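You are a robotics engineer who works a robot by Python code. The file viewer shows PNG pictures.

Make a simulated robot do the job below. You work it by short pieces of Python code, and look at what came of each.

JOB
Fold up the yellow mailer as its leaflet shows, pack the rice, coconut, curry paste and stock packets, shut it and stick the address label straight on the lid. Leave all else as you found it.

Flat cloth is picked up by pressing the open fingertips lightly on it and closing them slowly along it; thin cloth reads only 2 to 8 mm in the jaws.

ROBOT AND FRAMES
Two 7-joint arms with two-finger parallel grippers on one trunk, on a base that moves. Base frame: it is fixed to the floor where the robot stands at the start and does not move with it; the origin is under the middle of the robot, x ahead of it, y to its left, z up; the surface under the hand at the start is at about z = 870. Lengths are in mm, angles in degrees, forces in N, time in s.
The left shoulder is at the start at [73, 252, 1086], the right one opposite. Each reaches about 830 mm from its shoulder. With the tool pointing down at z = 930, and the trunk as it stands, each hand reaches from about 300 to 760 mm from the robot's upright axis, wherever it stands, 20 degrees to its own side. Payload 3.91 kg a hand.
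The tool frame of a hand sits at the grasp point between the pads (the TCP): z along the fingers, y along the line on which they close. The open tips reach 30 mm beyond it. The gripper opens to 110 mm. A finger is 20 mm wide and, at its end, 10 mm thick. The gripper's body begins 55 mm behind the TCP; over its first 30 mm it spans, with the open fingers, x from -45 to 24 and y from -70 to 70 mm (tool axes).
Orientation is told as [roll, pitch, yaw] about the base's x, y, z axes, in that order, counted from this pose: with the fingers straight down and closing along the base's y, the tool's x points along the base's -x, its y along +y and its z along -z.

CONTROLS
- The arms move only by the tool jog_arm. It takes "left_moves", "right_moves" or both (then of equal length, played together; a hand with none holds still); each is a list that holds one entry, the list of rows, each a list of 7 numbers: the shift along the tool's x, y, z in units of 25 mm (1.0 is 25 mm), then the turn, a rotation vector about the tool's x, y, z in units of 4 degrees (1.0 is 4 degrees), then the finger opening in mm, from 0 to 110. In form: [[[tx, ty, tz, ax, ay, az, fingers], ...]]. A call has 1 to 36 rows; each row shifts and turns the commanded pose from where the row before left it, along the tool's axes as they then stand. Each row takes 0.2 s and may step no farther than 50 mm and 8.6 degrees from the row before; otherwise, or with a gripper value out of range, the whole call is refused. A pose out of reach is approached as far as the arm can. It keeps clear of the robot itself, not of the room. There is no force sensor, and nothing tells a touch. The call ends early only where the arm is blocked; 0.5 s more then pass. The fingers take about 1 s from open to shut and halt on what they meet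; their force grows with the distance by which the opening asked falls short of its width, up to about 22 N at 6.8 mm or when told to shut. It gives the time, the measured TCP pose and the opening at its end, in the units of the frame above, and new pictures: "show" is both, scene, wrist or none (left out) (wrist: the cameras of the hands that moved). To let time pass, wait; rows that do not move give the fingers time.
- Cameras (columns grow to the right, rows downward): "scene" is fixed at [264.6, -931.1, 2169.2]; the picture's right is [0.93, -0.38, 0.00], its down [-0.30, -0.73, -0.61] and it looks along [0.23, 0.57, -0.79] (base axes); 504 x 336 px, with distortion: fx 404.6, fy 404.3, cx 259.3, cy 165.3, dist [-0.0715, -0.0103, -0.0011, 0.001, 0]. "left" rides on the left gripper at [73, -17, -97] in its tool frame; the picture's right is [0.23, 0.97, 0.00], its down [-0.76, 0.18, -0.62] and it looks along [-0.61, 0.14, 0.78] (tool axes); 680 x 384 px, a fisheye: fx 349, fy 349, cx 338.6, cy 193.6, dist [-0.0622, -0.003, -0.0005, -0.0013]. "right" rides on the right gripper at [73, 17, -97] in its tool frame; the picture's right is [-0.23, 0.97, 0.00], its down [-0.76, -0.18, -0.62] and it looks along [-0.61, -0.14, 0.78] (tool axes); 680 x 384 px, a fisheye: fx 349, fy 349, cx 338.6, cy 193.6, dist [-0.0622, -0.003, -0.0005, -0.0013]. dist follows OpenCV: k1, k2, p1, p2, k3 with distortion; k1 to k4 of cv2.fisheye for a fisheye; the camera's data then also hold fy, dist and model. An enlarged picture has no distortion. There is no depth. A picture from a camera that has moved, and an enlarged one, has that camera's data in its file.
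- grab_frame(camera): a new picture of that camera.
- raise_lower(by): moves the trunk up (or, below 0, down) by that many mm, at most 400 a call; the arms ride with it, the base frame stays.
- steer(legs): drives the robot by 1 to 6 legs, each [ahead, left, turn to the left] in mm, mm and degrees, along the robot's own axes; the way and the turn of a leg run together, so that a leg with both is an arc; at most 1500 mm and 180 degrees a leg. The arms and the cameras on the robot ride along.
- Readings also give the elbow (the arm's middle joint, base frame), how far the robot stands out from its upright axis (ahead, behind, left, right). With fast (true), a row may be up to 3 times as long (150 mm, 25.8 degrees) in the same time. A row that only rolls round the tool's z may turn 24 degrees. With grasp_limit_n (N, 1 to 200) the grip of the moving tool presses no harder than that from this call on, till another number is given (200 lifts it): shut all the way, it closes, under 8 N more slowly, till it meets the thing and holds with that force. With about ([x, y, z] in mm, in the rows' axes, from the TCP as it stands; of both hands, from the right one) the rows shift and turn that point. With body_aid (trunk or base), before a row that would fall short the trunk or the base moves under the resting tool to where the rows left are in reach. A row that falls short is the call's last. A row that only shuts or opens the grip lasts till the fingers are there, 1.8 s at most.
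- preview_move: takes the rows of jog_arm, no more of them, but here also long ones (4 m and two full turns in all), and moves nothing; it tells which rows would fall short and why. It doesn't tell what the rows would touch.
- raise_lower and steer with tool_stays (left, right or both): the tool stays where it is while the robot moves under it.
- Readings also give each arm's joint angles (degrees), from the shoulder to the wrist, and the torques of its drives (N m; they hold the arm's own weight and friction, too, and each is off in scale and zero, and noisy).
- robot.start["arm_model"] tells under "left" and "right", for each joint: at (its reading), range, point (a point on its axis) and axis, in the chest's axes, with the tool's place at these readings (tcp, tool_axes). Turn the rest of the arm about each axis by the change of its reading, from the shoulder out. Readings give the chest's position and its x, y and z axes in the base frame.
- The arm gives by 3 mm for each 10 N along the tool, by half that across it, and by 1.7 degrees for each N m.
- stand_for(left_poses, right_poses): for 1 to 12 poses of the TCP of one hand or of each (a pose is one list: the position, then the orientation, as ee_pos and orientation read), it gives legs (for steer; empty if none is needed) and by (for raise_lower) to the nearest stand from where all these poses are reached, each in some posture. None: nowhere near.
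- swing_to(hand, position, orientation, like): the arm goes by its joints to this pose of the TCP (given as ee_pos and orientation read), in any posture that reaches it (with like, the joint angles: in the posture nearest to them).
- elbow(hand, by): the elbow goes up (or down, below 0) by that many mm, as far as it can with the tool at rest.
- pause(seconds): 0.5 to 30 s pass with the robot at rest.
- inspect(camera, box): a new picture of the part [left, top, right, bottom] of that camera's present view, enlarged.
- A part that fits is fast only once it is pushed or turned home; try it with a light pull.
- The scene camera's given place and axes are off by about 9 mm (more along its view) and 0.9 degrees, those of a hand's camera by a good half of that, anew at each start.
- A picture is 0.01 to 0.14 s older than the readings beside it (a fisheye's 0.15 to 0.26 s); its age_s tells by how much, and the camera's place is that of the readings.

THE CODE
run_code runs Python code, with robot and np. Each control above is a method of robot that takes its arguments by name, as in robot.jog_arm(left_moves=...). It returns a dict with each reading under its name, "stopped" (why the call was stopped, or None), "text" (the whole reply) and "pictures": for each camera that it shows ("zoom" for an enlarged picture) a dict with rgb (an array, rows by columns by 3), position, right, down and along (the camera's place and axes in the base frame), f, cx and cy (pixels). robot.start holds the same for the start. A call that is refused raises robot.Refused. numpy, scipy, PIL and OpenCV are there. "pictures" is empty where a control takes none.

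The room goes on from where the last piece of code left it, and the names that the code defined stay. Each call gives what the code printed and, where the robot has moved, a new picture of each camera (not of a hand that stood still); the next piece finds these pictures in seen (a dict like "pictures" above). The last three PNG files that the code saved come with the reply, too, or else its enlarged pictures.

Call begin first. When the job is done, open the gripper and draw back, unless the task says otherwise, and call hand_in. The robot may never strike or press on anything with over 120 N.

Request:
begin()

```text
The code runs in /workdir/runs/start0.
clock: 0.0
left_ee_pos: [335.4, 330.1, 1134.0]
left_orientation: [0.1, 0.1, 0.1]
left_gripper_width: 109.8
left_joint angles: [27.7, 120.5, 35.6, 122.2, 132.6, -96.7, 45.6]
left_joint torques: [6.98, 9.63, 5.99, -5.21, -0.12, -0.07, -0.04]
left_elbow: [104.8, 527.8, 1268.4]
right_ee_pos: [431.6, 8.4, 1109.8]
right_orientation: [0.0, 0.0, -0.1]
right_gripper_width: 109.7
right_joint angles: [132.2, 7.2, -65.6, 90.7, 102.9, -115.2, 88.9]
right_joint torques: [18.84, 0.92, 7.34, -0.47, -0.08, 0.09, -0.01]
right_elbow: [397.5, -267.0, 1162.1]
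trunk travel left (down, up): [-350.0, 164.0]
robot x, y, heading: [0.5, -1.7, 0.1]
stands out: [487.0, 306.0, 610.0, 334.0]
chest position: [56.2, 0.3, 1095.9]
chest axes: [[0.8595, 0.0, -0.5112], [0.0, 1.0, 0.0], [0.5112, 0.0, 0.8595]]
at 0 s; pictures: scene, right, left
```

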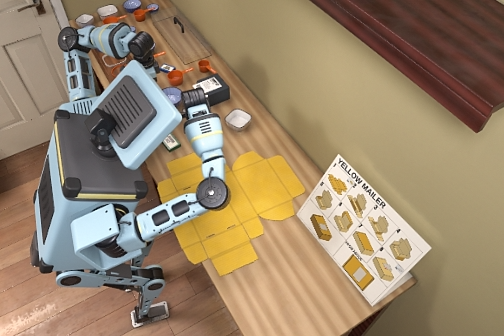

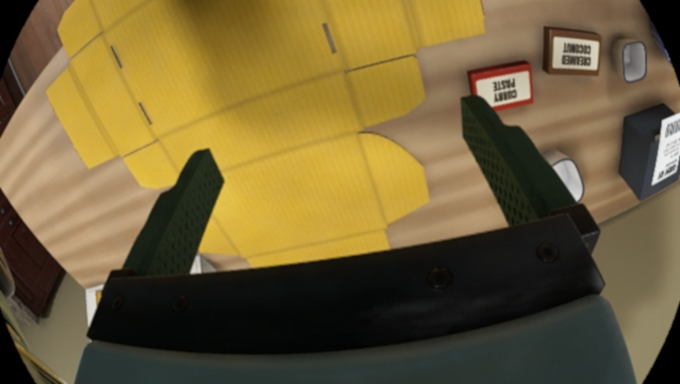

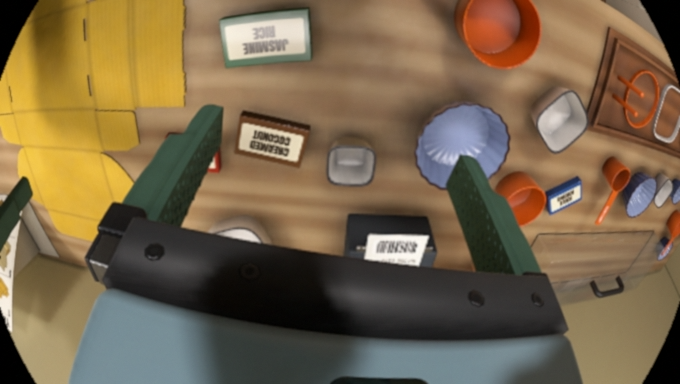

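```python
from PIL import Image
import cv2, os
print(robot.start.keys())
print(robot.start['arm_model'])
r=robot.inspect(camera='scene',box=[290,145,440,315])
p=r['pictures']['zoom']; print({k:(v if k!='rgb' else v.shape) for k,v in p.items()})
Image.fromarray(p['rgb']).save('leaf.png')
r=robot.inspect(camera='scene',box=[140,130,320,290])
Image.fromarray(r['pictures']['zoom']['rgb']).save('blank.png')
r=robot.inspect(camera='scene',box=[90,0,270,160])
Image.fromarray(r['pictures']['zoom']['rgb']).save('items.png')
```

```text
dict_keys(['stopped', 'text', 'clock', 'left_ee_pos', 'left_orientation', 'left_gripper_width', 'left_joint angles', 'left_joint torques', 'left_elbow', 'right_ee_pos', 'right_orientation', 'right_gripper_width', 'right_joint angles', 'right_joint torques', 'right_elbow', 'trunk travel left (down, up)', 'robot x, y, heading', 'stands out', 'chest position', 'chest axes', 'pictures', 'arm_model'])
{'left': {'at': [27.71, 120.52, 35.62, 122.16, 132.65, -96.74, 45.63], 'range': [[-66.0, 170.0], [-23.0, 147.0], [-147.0, 147.0], [2.0, 144.0], [-164.0, 164.0], [-115.0, 115.0], [-172.0, 172.0]], 'point': [[20.0, 182.0, 0.0], [20.0, 252.0, 0.0], [-3.6, 338.0, 44.9], [-44.0, 529.8, 174.3], [10.6, 477.3, 243.7], [122.9, 329.2, 339.1], [151.0, 329.2, 291.9]], 'axis': [[0.0, -1.0, 0.0], [0.8853, 0.0, 0.4649], [0.2361, -0.8615, -0.4496], [0.8412, 0.4128, -0.3492], [-0.5375, 0.7089, -0.4567], [-0.6133, -0.7003, -0.3652], [-0.5116, 0.0, 0.8592]], 'slides': [False, False, False, False, False, False, False], 'tcp': [220.1, 329.2, 175.9], 'tool_axes': [[-0.8592, -0.0015, -0.5116], [-0.0013, 1.0, -0.0007], [0.5116, 0.0, -0.8592]]}, 'right': {'at': [132.19, 7.15, -65.58, 90.72, 102.92, -115.17, 88.94], 'range': [[-66.0, 170.0], [-23.0, 147.0], [-147.0, 147.0], [2.0,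 144.0], [-164.0, 164.0], [-115.0, 115.0], [-172.0, 172.0]], 'point': [[20.0, -182.0, 0.0], [20.0, -252.0, 0.0], [93.4, -264.4, 66.5], [258.8, -266.3, 233.3], [260.9, -180.8, 290.2], [218.5, 8.3, 368.3], [246.6, 8.3, 321.0]], 'axis': [[0.0, -1.0, 0.0], [0.6716, 0.0, -0.7409], [0.7351, -0.1245, 0.6664], [-0.6497, -0.4102, 0.64], [-0.2029, 0.9049, 0.3741], [0.8593, -0.0186, 0.5111], [0.5112, 0.0, -0.8595]], 'slides': [False, False, False, False, False, False, False], 'tcp': [315.6, 8.3, 205.0], 'tool_axes': [[-0.8595, 0.0001, -0.5112], [0.0001, 1.0, 0.0], [0.5112, 0.0, -0.8595]]}}
{'position': array([ 264.6, -931.1, 2169.2]), 'right': array([ 0.9268, -0.3757,  0.    ]), 'down': array([-0.2964, -0.7312, -0.6144]), 'along': array([ 0.2308,  0.5694, -0.789 ]), 'f': 768.7, 'cx': 46.5, 'cy': 38.9, 'age_s': 0.099, 'rgb': (332, 504, 3)}
at 0 s; pictures: leaf.png, blank.png, items.png
```

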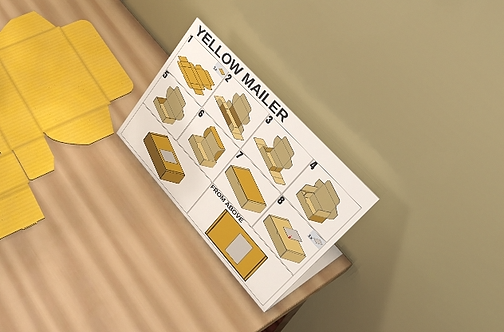

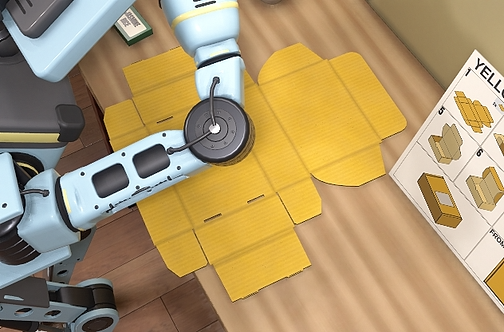

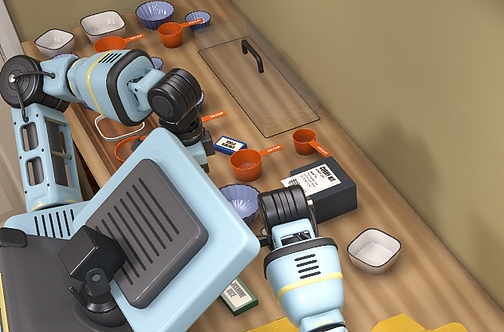

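```python
def zoom(cam,box,name=None,scale=1):
    r=robot.inspect(camera=cam,box=[int(b) for b in box]); p=r['pictures']['zoom']
    if name:
        im=Image.fromarray(p['rgb'])
        if scale!=1: im=im.resize((int(im.width*scale),int(im.height*scale)),Image.LANCZOS)
        im.save(name)
    return p
zoom('scene',[305,160,385,215],'a.png',2)
zoom('scene',[300,195,380,255],'b.png',2)
zoom('scene',[345,210,425,275],'c.png',2)
```

```text
at 0 s; pictures: a.png, b.png, c.png
```

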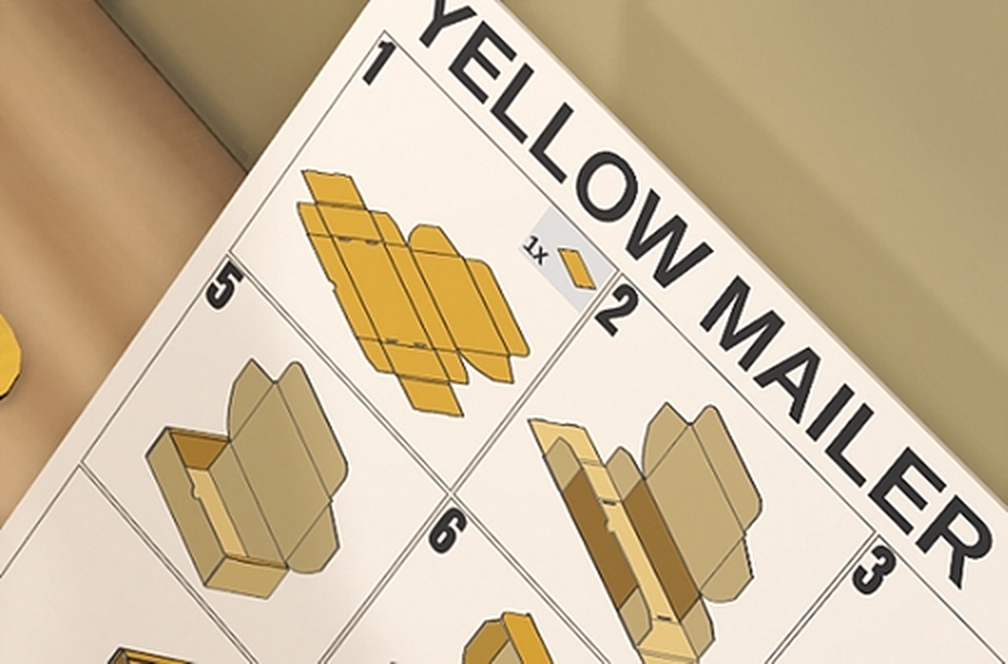

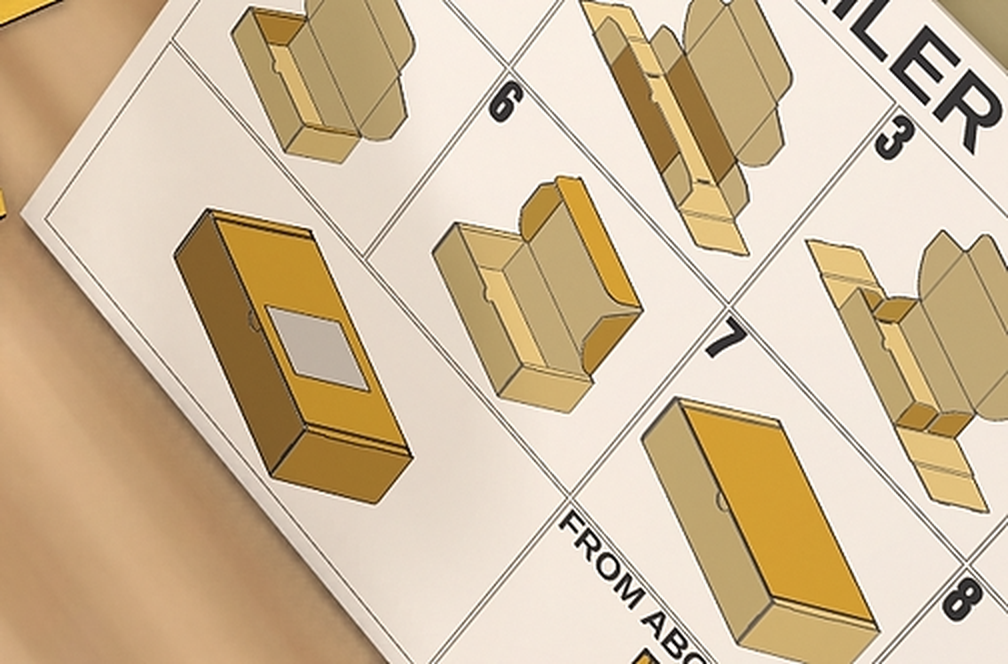

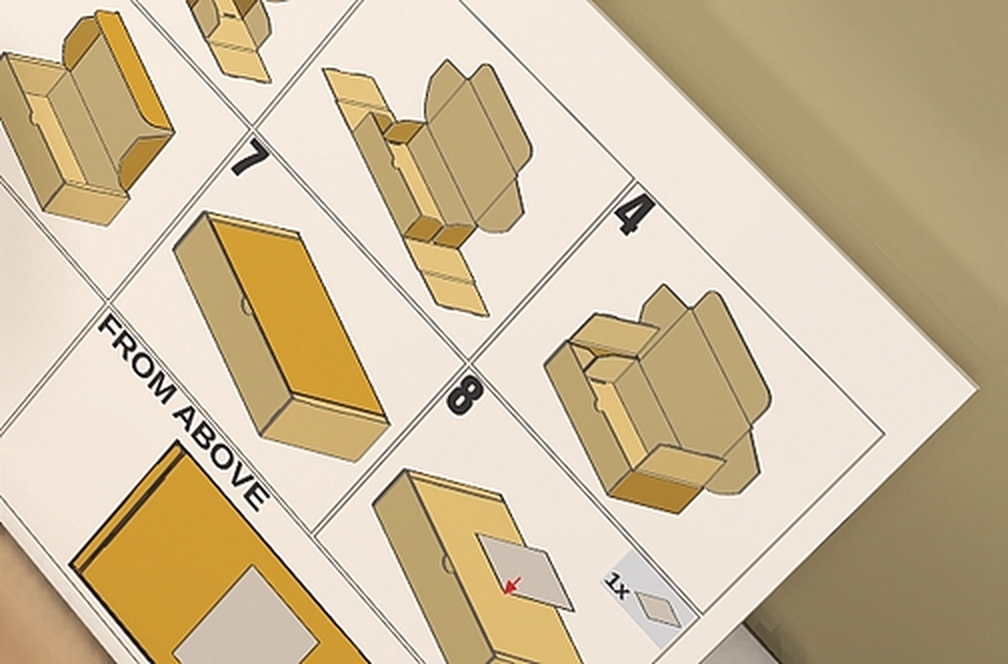

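```python
lib = r'''
import numpy as np, cv2
from PIL import Image, ImageDraw
from scipy.spatial.transform import Rotation as Rot
DIST_S=np.array([-0.0715,-0.0103,-0.0011,0.001,0])
DIST_F=np.array([-0.0622,-0.003,-0.0005,-0.0013])
def camR(p): return np.array([p['right'],p['down'],p['along']],float)
def kind(p):
    m=p.get('model',None)
    if m is None: return 'pin'
    return 'fish' if 'fish' in str(m) else 'std'
def proj(p,X):
    X=np.asarray(X,float); sh=X.shape[:-1]
    c=(X.reshape(-1,3)-np.asarray(p['position']))@camR(p).T
    k=kind(p); f=p['f']; fy=p.get('fy',f)
    if k=='fish':
        r=np.hypot(c[:,0],c[:,1]); th=np.arctan2(r,c[:,2]); d=p['dist']
        td=th*(1+d[0]*th**2+d[1]*th**4+d[2]*th**6+d[3]*th**8)
        s=td/np.maximum(r,1e-9); x=c[:,0]*s; y=c[:,1]*s
        x[th>1.5]=1e3
    else:
        x=c[:,0]/c[:,2]; y=c[:,1]/c[:,2]
        x[c[:,2]<=0]=1e3
        if k=='std':
            d=p['dist']; r2=x*x+y*y; a=1+d[0]*r2+d[1]*r2**2+d[4]*r2**3
            x,y=x*a+2*d[2]*x*y+d[3]*(r2+2*x*x), y*a+d[2]*(r2+2*y*y)+2*d[3]*x*y
    return np.stack([x*f+p['cx'],y*fy+p['cy']],-1).reshape(sh+(2,))
def ray(p,uv):
    u,v=uv; k=kind(p); f=p['f']; fy=p.get('fy',f)
    x=(u-p['cx'])/f; y=(v-p['cy'])/fy
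    if k=='fish':
        td=np.hypot(x,y); th=td; d=p['dist']
        for i in range(20): th=td/(1+d[0]*th**2+d[1]*th**4+d[2]*th**6+d[3]*th**8)
        c=np.array([np.sin(th)*x/max(td,1e-9),np.sin(th)*y/max(td,1e-9),np.cos(th)])
    else:
        if k=='std':
            x,y=cv2.undistortPoints(np.array([[[x,y]]],float),np.eye(3),np.array(p['dist'],float))[0,0]
        c=np.array([x,y,1.0])
    d=camR(p).T@c
    return np.asarray(p['position'],float), d/np.linalg.norm(d)
def onplane(p,uv,z=870,n=None,p0=None):
    o,d=ray(p,uv)
    if n is None: n=np.array([0,0,1.]); p0=np.array([0,0,z])
    return o+d*(np.dot(np.array(p0)-o,n)/np.dot(d,n))
def tri(obs):
    A=np.zeros((3,3)); b=np.zeros(3); rs=[]
    for p,uv in obs:
        o,d=ray(p,uv); M=np.eye(3)-np.outer(d,d); A+=M; b+=M@o; rs.append((o,M))
    X=np.linalg.solve(A,b)
    return X,[float(np.linalg.norm(M@(X-o))) for o,M in rs]
def warp(p,G):
    uv=proj(p,G).astype(np.float32)
    im=cv2.remap(p['rgb'],uv[...,0],uv[...,1],cv2.INTER_CUBIC)
    h,w=p['rgb'].shape[:2]
    m=(uv[...,0]>=1)&(uv[...,0]<w-2)&(uv[...,1]>=1)&(uv[...,1]<h-2)
    return im,m
def ortho(ps,x0,x1,y0,y1,z=870,s=1.5,name=None,grid=50):
    # picture: up=+x, left=+y
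    xs=np.arange(x1,x0,-1/s); ys=np.arange(y1,y0,-1/s)
    G=np.stack(np.broadcast_arrays(xs[:,None],ys[None,:],z),-1).astype(float)
    out=np.zeros(G.shape[:2]+(3,),np.uint8)
    if isinstance(ps,dict): ps=[ps]
    for p in ps:
        im,m=warp(p,G); out[m]=im[m]
    if name:
        I=Image.fromarray(out); D=ImageDraw.Draw(I,'RGBA')
        if grid:
            for x in np.arange(np.ceil(x0/grid)*grid,x1,grid):
                D.line([(0,(x1-x)*s),(I.width,(x1-x)*s)],fill=(0,0,255,70)); D.text((2,(x1-x)*s),str(int(x)),fill=(0,0,255,255))
            for y in np.arange(np.ceil(y0/grid)*grid,y1,grid):
                D.line([((y1-y)*s,0),((y1-y)*s,I.height)],fill=(0,0,255,70)); D.text(((y1-y)*s+2,2),str(int(y)),fill=(0,0,255,255))
        I.save(name)
    return out
'''
open('lib.py','w').write(lib); exec(lib)
sc=robot.start['pictures']['scene']
print({k:(v if k!='rgb' else v.shape) for k,v in sc.items()})
print({k:(v if k!='rgb' else v.shape) for k,v in robot.start['pictures']['left'].items()})
zs=[zoom('scene',[x,y,x+84,y+56]) for x in (290,350) for y in (148,190,232,262)]
big=zoom('scene',[290,145,440,315])
# corners of the leaflet in big
cs=np.array([[195,15],[380,199],[263,312],[116,132]],float)
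dirs=np.array([ray(big,c)[1] for c in cs])
W,H=1500,1060
src=np.array([[0,0],[W,0],[W,H],[0,H]],np.float32)
Hm=cv2.getPerspectiveTransform(src,cs.astype(np.float32))
g=np.stack(np.meshgrid(np.arange(W),np.arange(H)),-1).astype(np.float32)
uv=cv2.perspectiveTransform(g,Hm)
c=np.stack([(uv[...,0]-big['cx'])/big['f'],(uv[...,1]-big['cy'])/big['f'],np.ones((H,W))],-1)
G=big['position']+1000*c@camR(big)
out=np.zeros((H,W,3),np.uint8)
for p in zs:
    im,m=warp(p,G); out[m]=im[m]
Image.fromarray(out).save('leaf.png')
```

```text
{'position': array([ 264.6, -931.1, 2169.2]), 'right': array([ 0.9268, -0.3757,  0.    ]), 'down': array([-0.2964, -0.7312, -0.6144]), 'along': array([ 0.2308,  0.5694, -0.789 ]), 'f': 404.6, 'cx': 259.3, 'cy': 165.3, 'fy': 404.3, 'dist': array([-0.0715, -0.0103, -0.0011,  0.001 ,  0.    ]), 'model': 'radial', 'age_s': 0.099, 'rgb': (336, 504, 3)}
{'position': array([ 261.7,  312. , 1233.2]), 'right': array([-2.290e-01,  9.734e-01, -3.000e-04]), 'down': array([0.7598, 0.1789, 0.625 ]), 'along': array([ 0.6084,  0.1428, -0.7806]), 'f': 349.0, 'cx': 338.6, 'cy': 193.6, 'fy': 349.0, 'dist': array([-0.0622, -0.003 , -0.0005, -0.0013]), 'model': 'fisheye', 'age_s': 0.193, 'rgb': (384, 680, 3)}
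at 0 s; pictures: leaf.png
```

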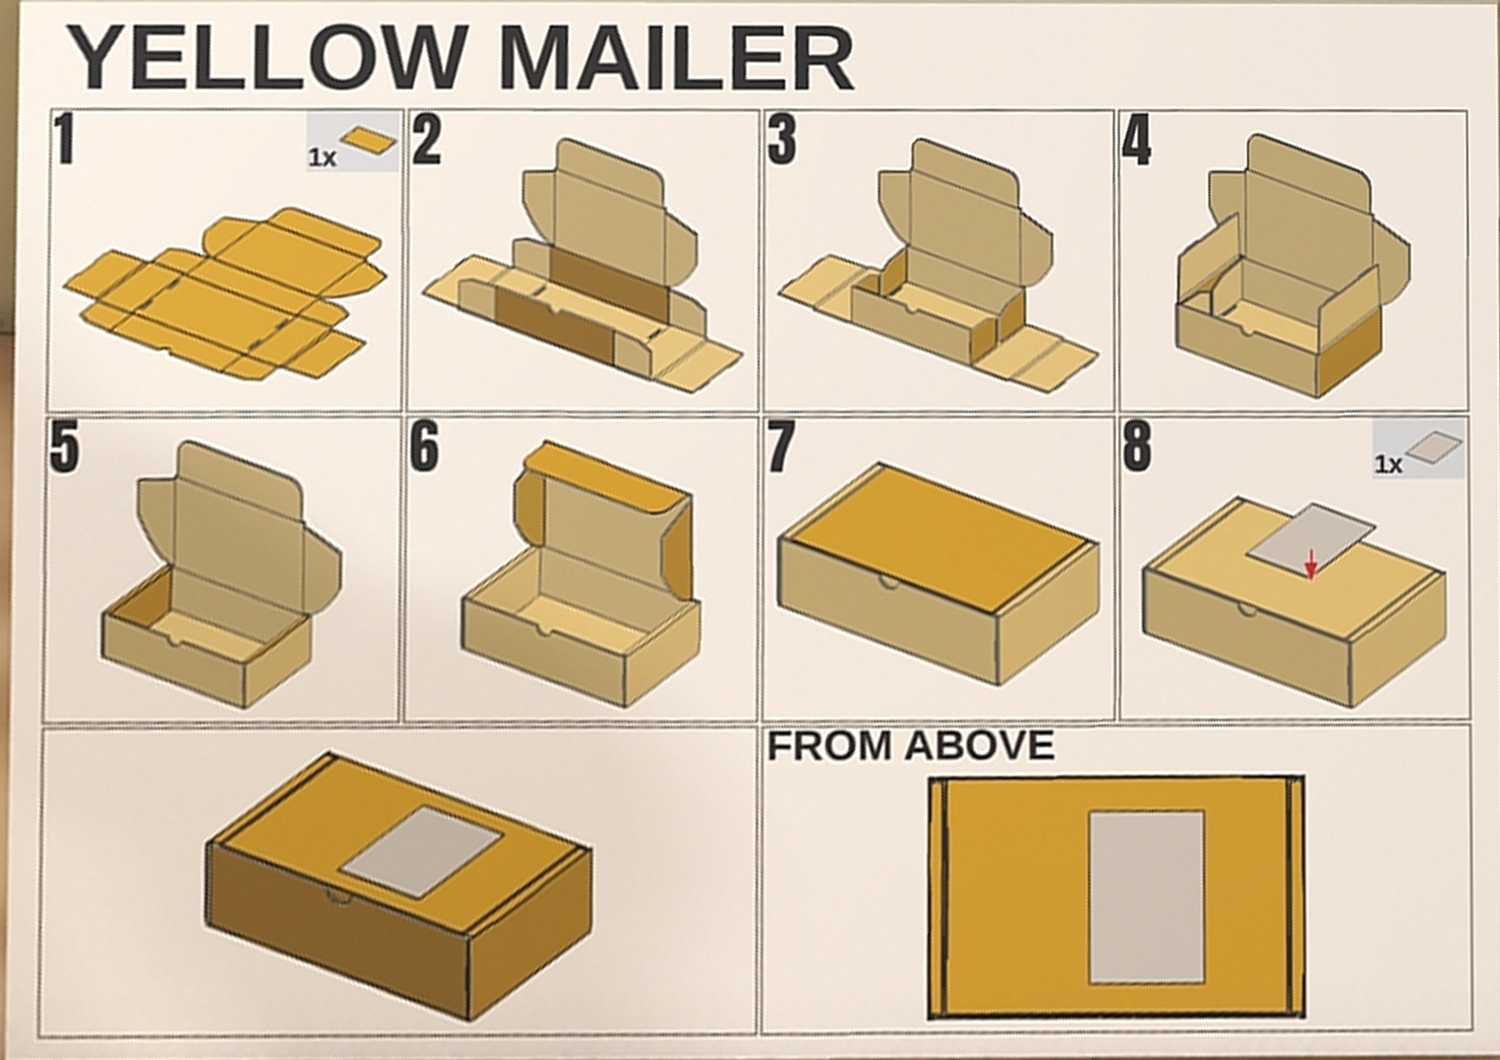

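```python
zs=[zoom('scene',[x,y,x+126,y+84]) for x in (130,220) for y in (0,70,140,210)]
ortho(zs,150,950,-550,750,s=1.1,name='a.png');
R_=robot.start['pictures']['right']; L_=robot.start['pictures']['left']
ortho(R_,150,950,-550,750,s=1.1,name='b.png');
ortho(L_,150,950,-550,750,s=1.1,name='c.png');
```

```text
at 0 s; pictures: a.png, b.png, c.png
```

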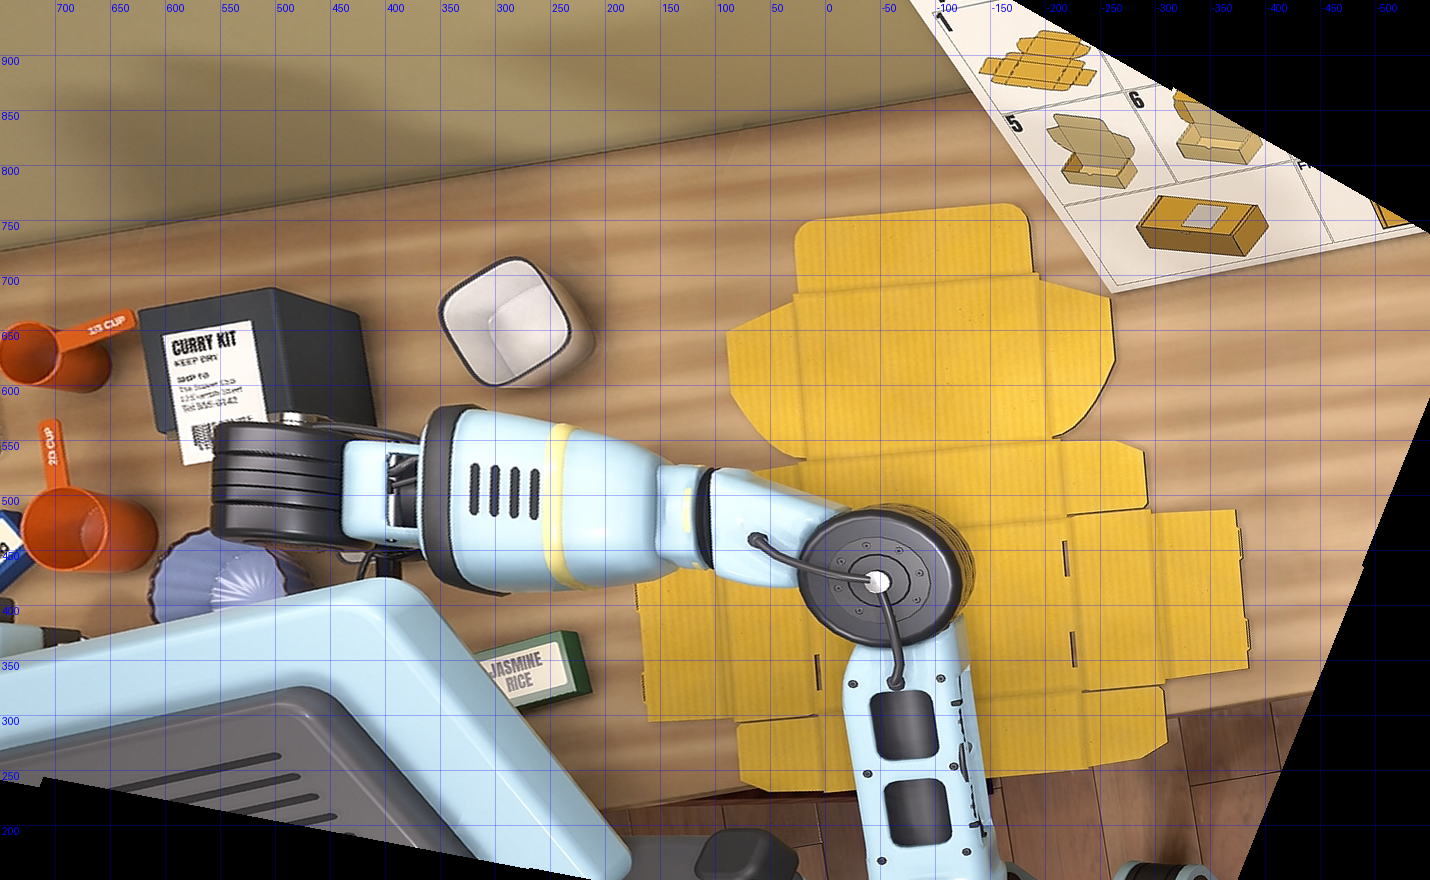

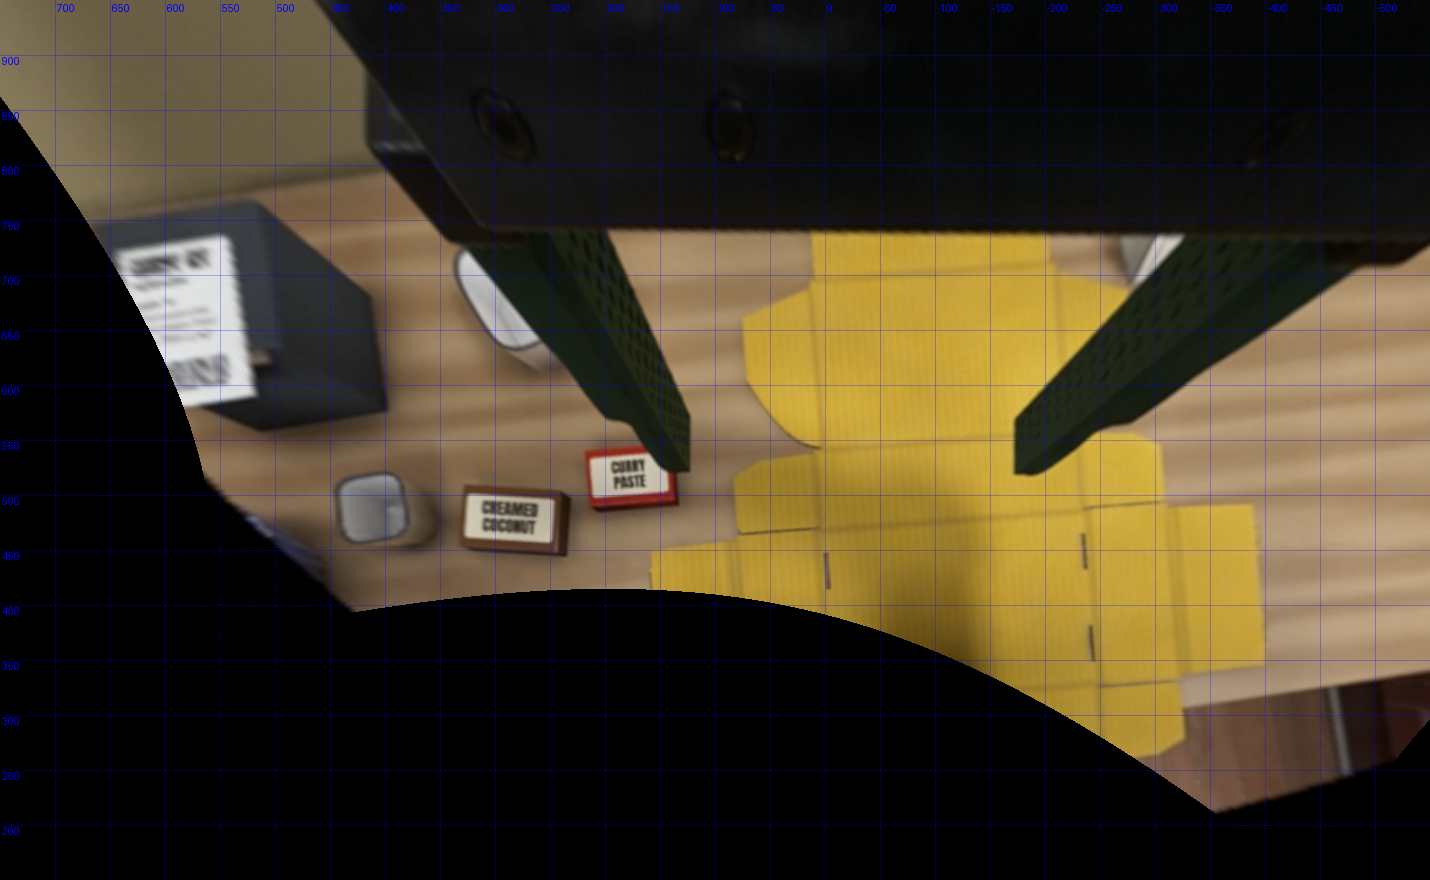

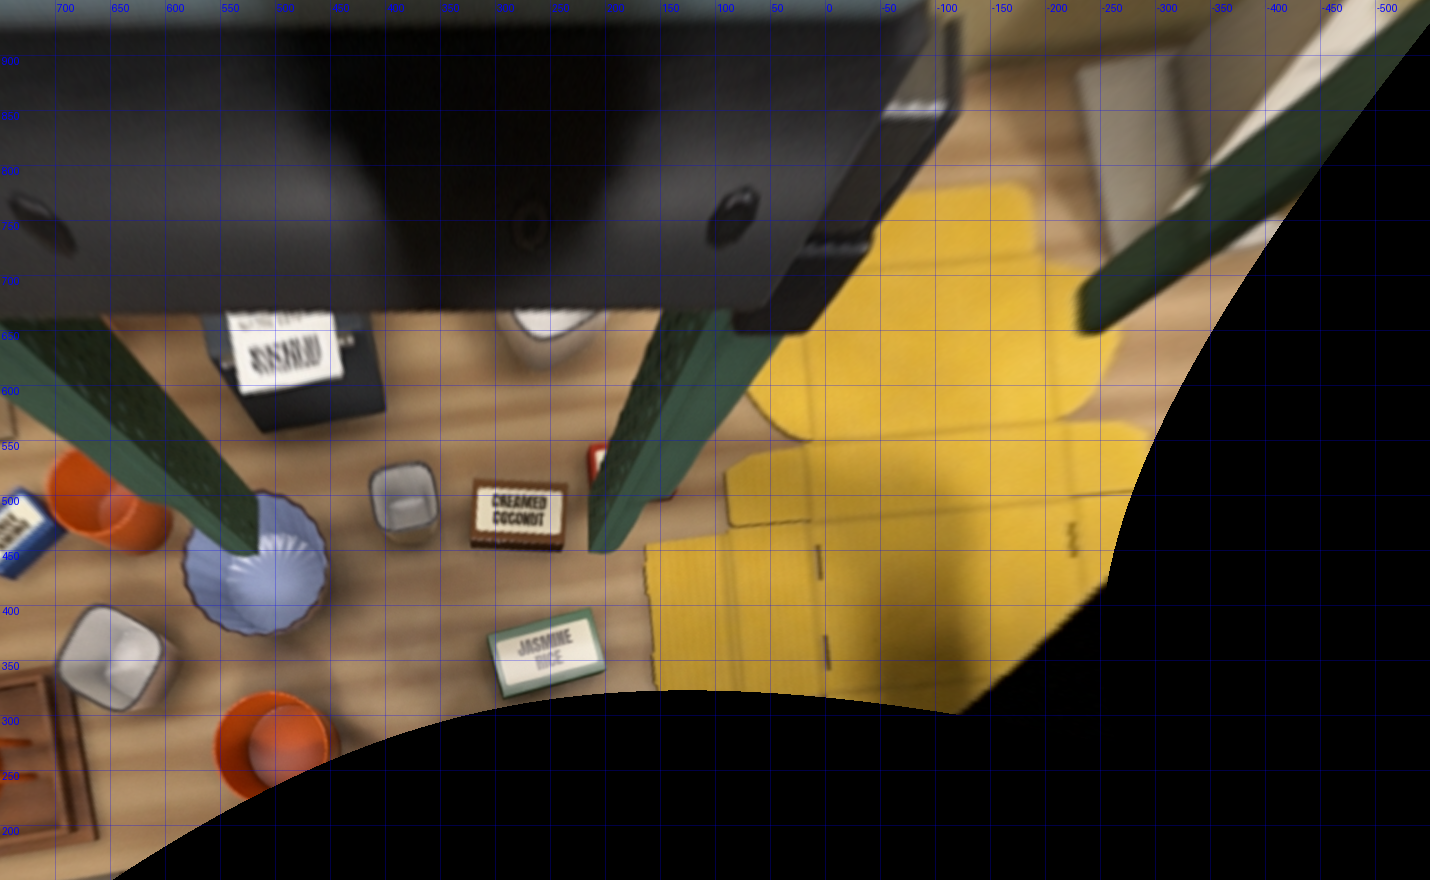

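```python
lib2 = r'''
R0=np.diag([-1.,1,-1])
def Rof(rpy): return Rot.from_euler('xyz',rpy,degrees=True).as_matrix()@R0
def rpyof(R): return Rot.from_matrix(R@R0).as_euler('xyz',degrees=True)
def unit(v): v=np.asarray(v,float); return v/np.linalg.norm(v)
def Rzy(z,y):
    z=unit(z); y=np.asarray(y,float); y=unit(y-z*np.dot(y,z)); return np.stack([np.cross(y,z),y,z],1)
def Rzx(z,x):
    z=unit(z); x=np.asarray(x,float); x=unit(x-z*np.dot(x,z)); return np.stack([x,np.cross(z,x),z],1)
def rot(ax,deg): return Rot.from_rotvec(unit(ax)*np.radians(deg)).as_matrix()
S={'last':None}
CMD={}; GR={'left':110.,'right':110.}
def meas(h):
    r=S['last']; return np.array(r[h+'_ee_pos'],float),Rof(r[h+'_orientation'])
def sync(h=None):
    for k in ([h] if h else ['left','right']): CMD[k]=meas(k)
def upd(r):
    S['last']=r; return r
def stat(hs=('left','right')):
    r=S['last']
    for h in hs:
        p,R=meas(h); pc,Rc=CMD[h]
        print(h,np.round(p,1),r[h+'_orientation'],'g',r[h+'_gripper_width'],'err',np.round(p-pc,1),round(np.degrees(Rot.from_matrix(R@Rc.T).magnitude()),1),'J',np.round(r[h+'_joint angles']).astype(int).tolist(),'elb',np.round(r[h+'_elbow']).astype(int).tolist())
def nsteps(a,b,st,sd):
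    d=np.linalg.norm(b[0]-a[0]); an=np.degrees(Rot.from_matrix(a[1].T@b[1]).magnitude())
    return max(1,int(np.ceil(max(d/st,an/sd)-1e-6)))
def interp(a,b,t):
    rv=Rot.from_matrix(a[1].T@b[1]).as_rotvec()
    return a[0]+(b[0]-a[0])*t, a[1]@Rot.from_rotvec(rv*t).as_matrix()
def norm_wps(h,wps):
    out=[]; p,R=CMD[h]; g=GR[h]
    for w in wps:
        w=tuple(w)+(None,)*(3-len(w))
        if w[0] is not None: p=np.array(w[0],float)
        if w[1] is not None: R=np.array(w[1],float) if np.ndim(w[1])==2 else Rof(w[1])
        if w[2] is not None: g=float(w[2])
        out.append((p,R,g))
    return out
def plan(W,st,sd):
    hs=list(W); W={h:norm_wps(h,W[h]) for h in hs}
    n=max(len(W[h]) for h in hs)
    for h in hs: W[h]=W[h]+[W[h][-1]]*(n-len(W[h]))
    cur={h:CMD[h]+(GR[h],) for h in hs}; P={h:[] for h in hs}
    for i in range(n):
        k=max(nsteps(cur[h],W[h][i],st,sd) for h in hs)
        for h in hs:
            for j in range(1,k+1):
                t=j/k
                P[h].append(interp(cur[h],W[h][i],t)+(cur[h][2]+(W[h][i][2]-cur[h][2])*t,))
            cur[h]=W[h][i]
    return P
def torows(start,poses):
    rows=[]; p,R=start
    for q,Q,g in poses:
        t=R.T@(q-p)/25; a=np.degrees(Rot.from_matrix(R.T@Q).as_rotvec())/4
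        rows.append([float(v) for v in (*t,*a,min(110,max(0,g)))]); p,R=q,Q
    return rows
def go(left=None,right=None,st=30,sd=7,quiet=False,**kw):
    W={h:w for h,w in (('left',left),('right',right)) if w is not None}
    P=plan(W,st,sd); n=len(next(iter(P.values())))
    for i in range(0,n,36):
        a={h+'_moves':[torows(CMD[h],P[h][i:i+36])] for h in P}
        r=upd(robot.jog_arm(**a,**kw))
        for h in P:
            q=P[h][i:i+36][-1]; CMD[h]=q[:2]; GR[h]=q[2]
        short=('short' in r['text'])
        if r['stopped'] or short:
            print('STOPPED',r['stopped']); print(r['text'].split('clock')[0]); stat(list(P)); 
            for h in P: sync(h)
            return False
    if not quiet: stat(list(P))
    return True
def prev(left=None,right=None,st=49,sd=8.5):
    W={h:w for h,w in (('left',left),('right',right)) if w is not None}
    for k in (1,1.5,2,3,5,8):
        P=plan(W,st*k,sd*k)
        if len(next(iter(P.values())))<=36: break
    r=robot.preview_move(**{h+'_moves':[torows(CMD[h],P[h])] for h in P})
    return r['text']
def grab(cam):
    return robot.grab_frame(camera=cam)['pictures'][cam]
def save(p,name,scale=1):
    im=Image.fromarray(p['rgb'] if isinstance(p,dict) else p)
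    if scale!=1: im=im.resize((int(im.width*scale),int(im.height*scale)),Image.LANCZOS)
    im.save(name)
'''
open('lib2.py','w').write(lib2); exec(lib2)
np.set_printoptions(suppress=True,precision=2,linewidth=160)
upd(robot.start); sync()
print(prev(right=[([400,-150,1180],[0,25,0])]))
print(prev(right=[([400,-150,1130],[0,25,0])]))
print(prev(left=[([400,330,1150],[0,25,0])]))
```

```text
every row is in reach
every row is in reach
every row is in reach
at 0 s; pictures: scene
```

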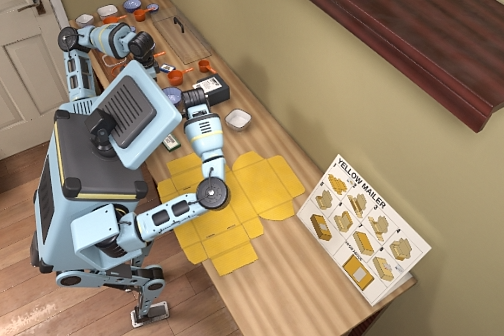

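```python
views={'left':[L_],'right':[R_]}
go(right=[([450,-120,1140],[0,15,0])],left=[([430,330,1134],[0,15,0])])
print(S['last']['text'])
for h in ('left','right'): views[h].append(grab(h))
```

```text
left [ 427.7  328.7 1136.1] [-0.3, 14.7, -0.1] g 109.8 err [-2.3 -1.3  2.1] 0.4 J [6, 136, 38, 96, 139, -101, 32] elb [202, 468, 1306]
right [ 450.2 -121.9 1142.8] [0.1, 15.1, 0.1] g 109.7 err [ 0.2 -1.9  2.8] 0.2 J [148, 26, -87, 87, 129, -112, 69] elb [350, -371, 1229]
clock: 1.5
left_ee_pos: [427.7, 328.7, 1136.1]
left_orientation: [-0.3, 14.7, -0.1]
left_gripper_width: 109.8
left_joint angles: [6.3, 136.4, 37.6, 96.3, 139.3, -101.4, 31.7]
left_joint torques: [12.11, 6.92, 5.95, -4.99, -0.09, -0.18, 0.0]
left_elbow: [201.9, 467.9, 1306.1]
right_ee_pos: [450.2, -121.9, 1142.8]
right_orientation: [0.1, 15.1, 0.1]
right_gripper_width: 109.7
right_joint angles: [148.5, 26.4, -87.3, 86.9, 129.3, -111.7, 69.2]
right_joint torques: [17.72, -0.59, 6.99, -1.83, 0.07, -0.04, 0.09]
right_elbow: [349.7, -370.7, 1228.8]
left joints allow a turn about the tool's z of: [210.0, -150.0]
right joints allow a turn about the tool's z of: [120.0, -240.0]
trunk travel left (down, up): [-350.0, 164.0]
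robot x, y, heading: [0.5, -1.7, 0.1]
stands out: [555.0, 306.0, 549.0, 441.0]
chest position: [56.8, 0.6, 1095.5]
chest axes: [[0.8587, 0.0002, -0.5125], [-0.0001, 1.0, 0.0002], [0.5125, -0.0001, 0.8587]]
at 2 s; pictures: scene, right, left
```

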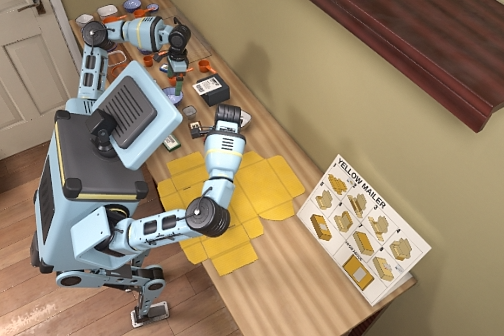

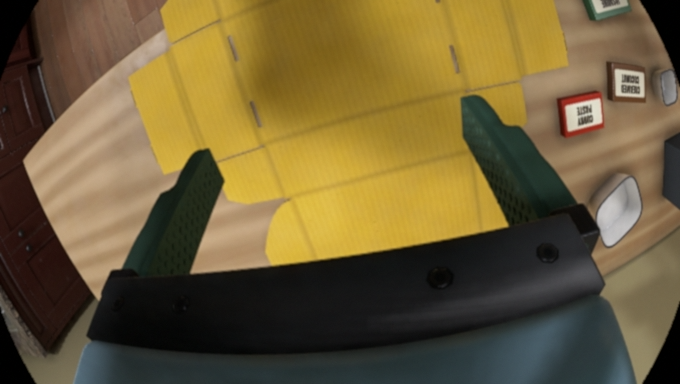

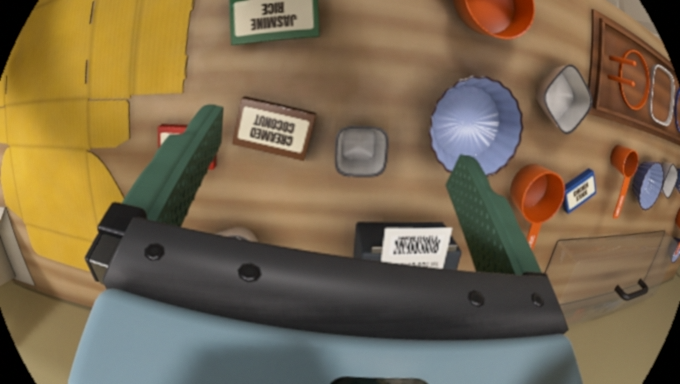

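```python
upd(robot.pause(seconds=0.5)); stat()
go(right=[(None,)],left=[(None,)])
go(right=[(None,)],left=[(None,)])
zoom('left',[520,130,660,240],'a.png',1.5)
zoom('scene',[180,55,250,110],'b.png',2)
zoom('left',[330,190,480,290],'c.png',1.5)
```

```text
left [ 426.9  329.7 1135.4] [-0.3, 14.6, -0.1] g 109.8 err [-3.1 -0.3  1.4] 0.5 J [6, 136, 38, 96, 139, -101, 32] elb [200, 468, 1307]
right [ 450.  -121.9 1142.8] [-0.2, 15.1, 0.1] g 109.7 err [ 0.  -1.9  2.8] 0.3 J [148, 26, -87, 87, 129, -112, 69] elb [350, -371, 1229]
left [ 426.9  329.7 1135.4] [-0.3, 14.6, -0.1] g 109.8 err [-3.1 -0.3  1.4] 0.5 J [6, 136, 38, 96, 139, -101, 32] elb [200, 468, 1307]
right [ 450.1 -121.9 1142.8] [-0.2, 15.1, 0.1] g 109.7 err [ 0.1 -1.9  2.8] 0.3 J [148, 26, -87, 87, 129, -112, 69] elb [350, -371, 1229]
left [ 426.8  329.7 1135.4] [-0.3, 14.6, -0.1] g 109.8 err [-3.2 -0.3  1.4] 0.5 J [6, 136, 38, 96, 139, -101, 32] elb [199, 467, 1304]
right [ 450.1 -121.8 1142.8] [-0.2, 15.1, 0.1] g 109.7 err [ 0.1 -1.8  2.8] 0.3 J [148, 26, -87, 87, 129, -112, 69] elb [350, -371, 1229]
at 3 s; pictures: scene, a.png, b.png, c.png
```

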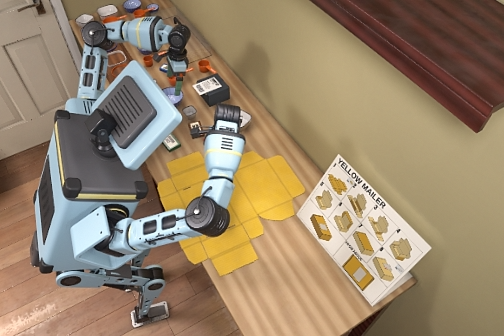

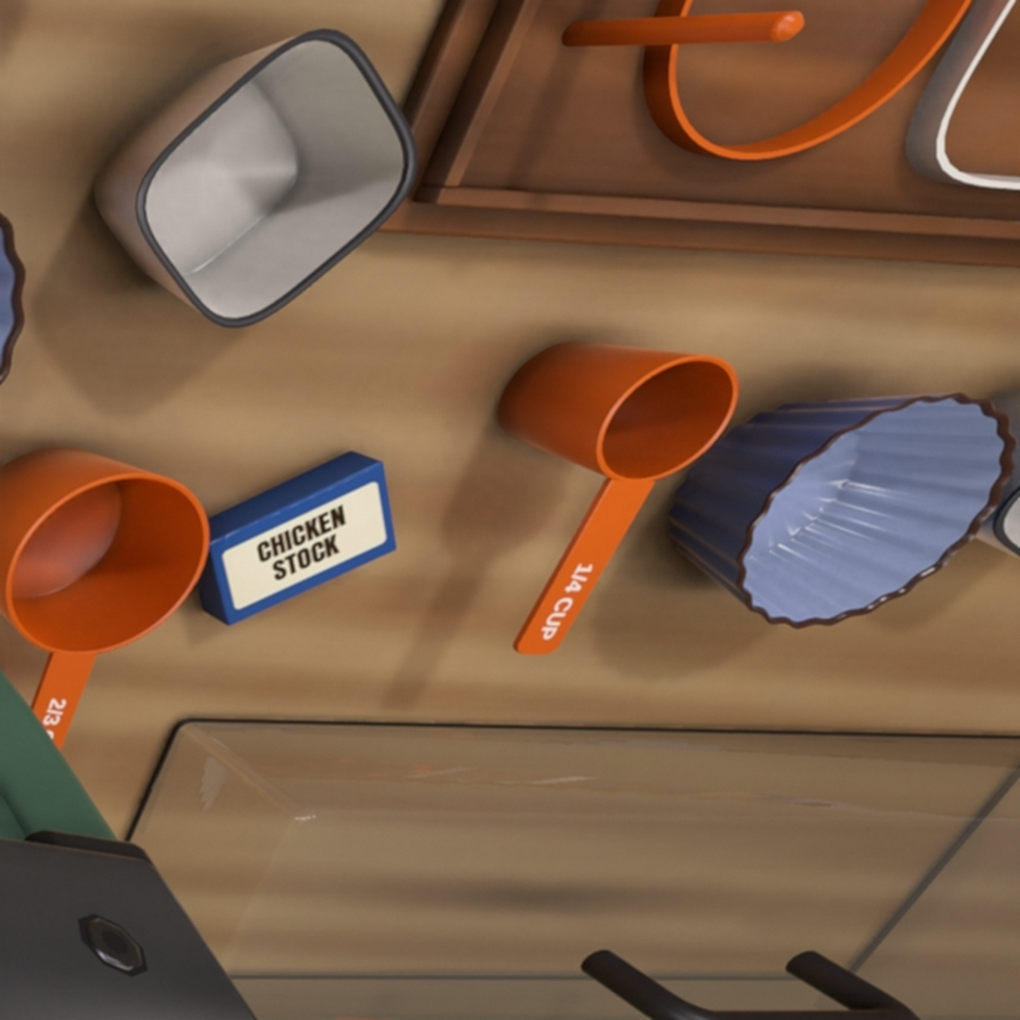

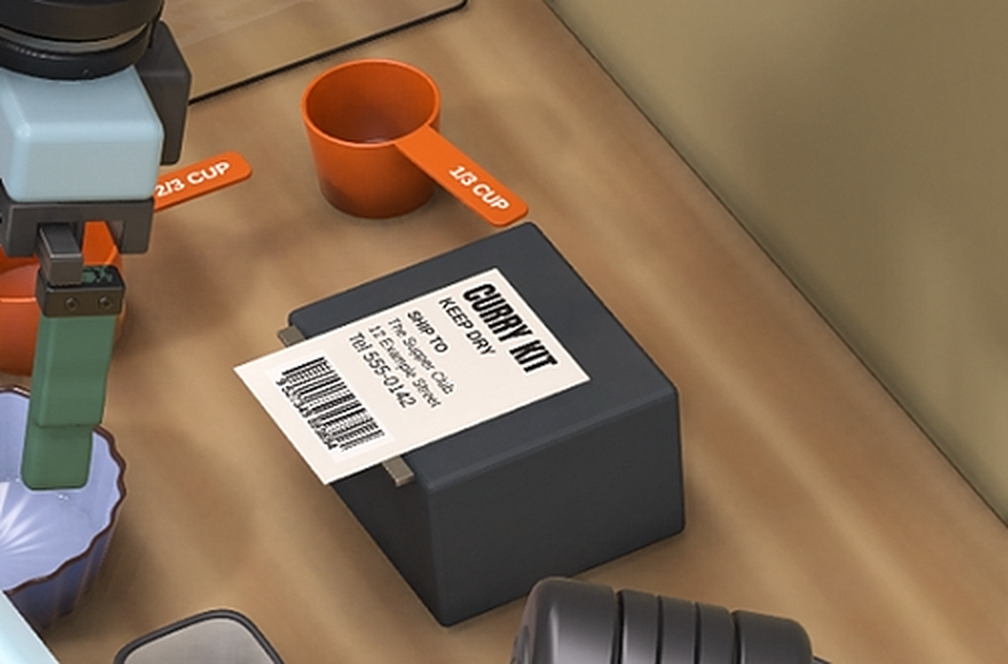

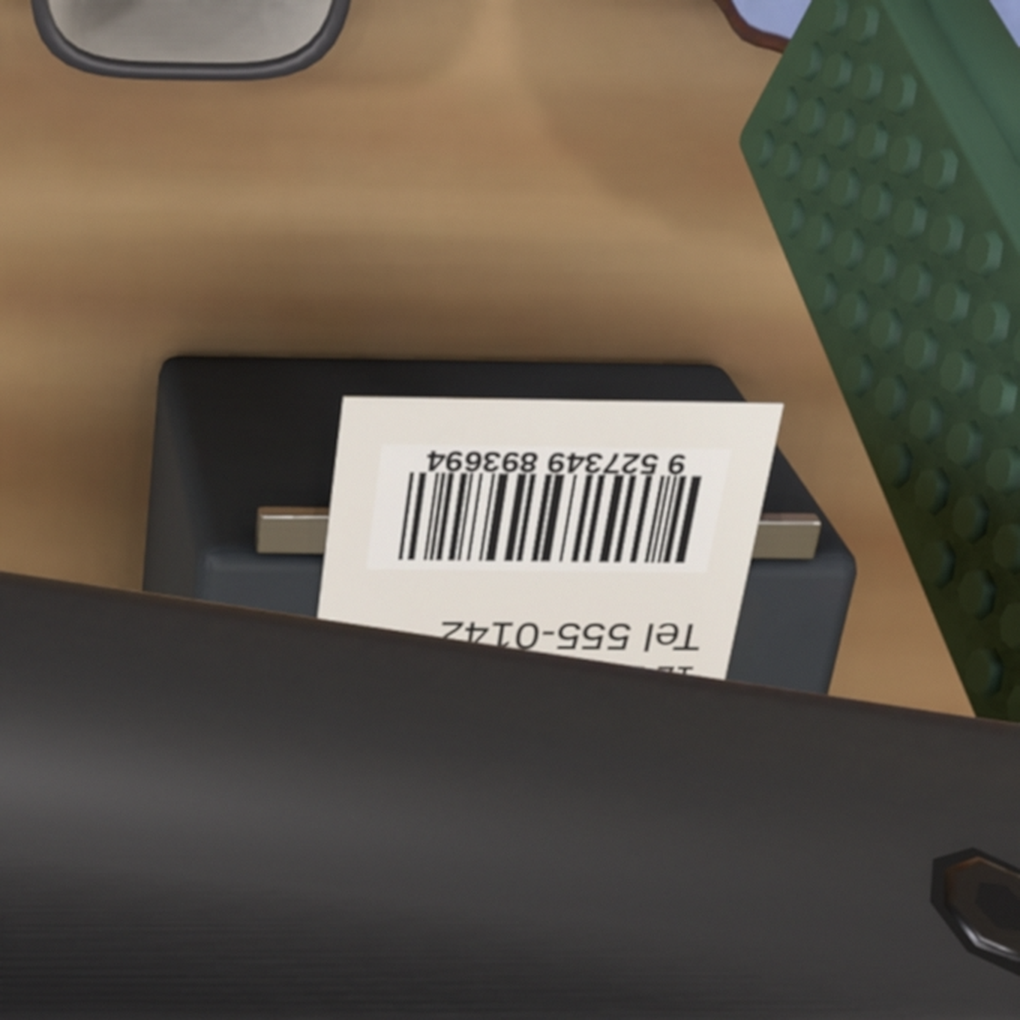

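```python
import time
p=zoom('right',[200,0,480,200],'a.png'); print({k:(v if k!='rgb' else v.shape) for k,v in p.items()})
p=zoom('right',[110,20,280,200],'b.png'); print({k:(v if k!='rgb' else v.shape) for k,v in p.items()})
p=zoom('scene',[60,190,260,336],'c.png',2)
```

```text
{'position': array([ 403.7, -103.4, 1255.2]), 'right': array([ 0.22,  0.97, -0.06]), 'down': array([ 0.9 , -0.18,  0.4 ]), 'along': array([ 0.38, -0.14, -0.91]), 'f': 678.9, 'cx': 335.9, 'cy': 568.7, 'age_s': 0.173, 'rgb': (680, 680, 3)}
{'position': array([ 403.7, -103.4, 1255.2]), 'right': array([ 0.22,  0.97, -0.06]), 'down': array([ 0.9 , -0.18,  0.4 ]), 'along': array([ 0.38, -0.14, -0.91]), 'f': 890.1, 'cx': 830.9, 'cy': 645.4, 'age_s': 0.173, 'rgb': (680, 680, 3)}
at 3 s; pictures: a.png, b.png, c.png
```

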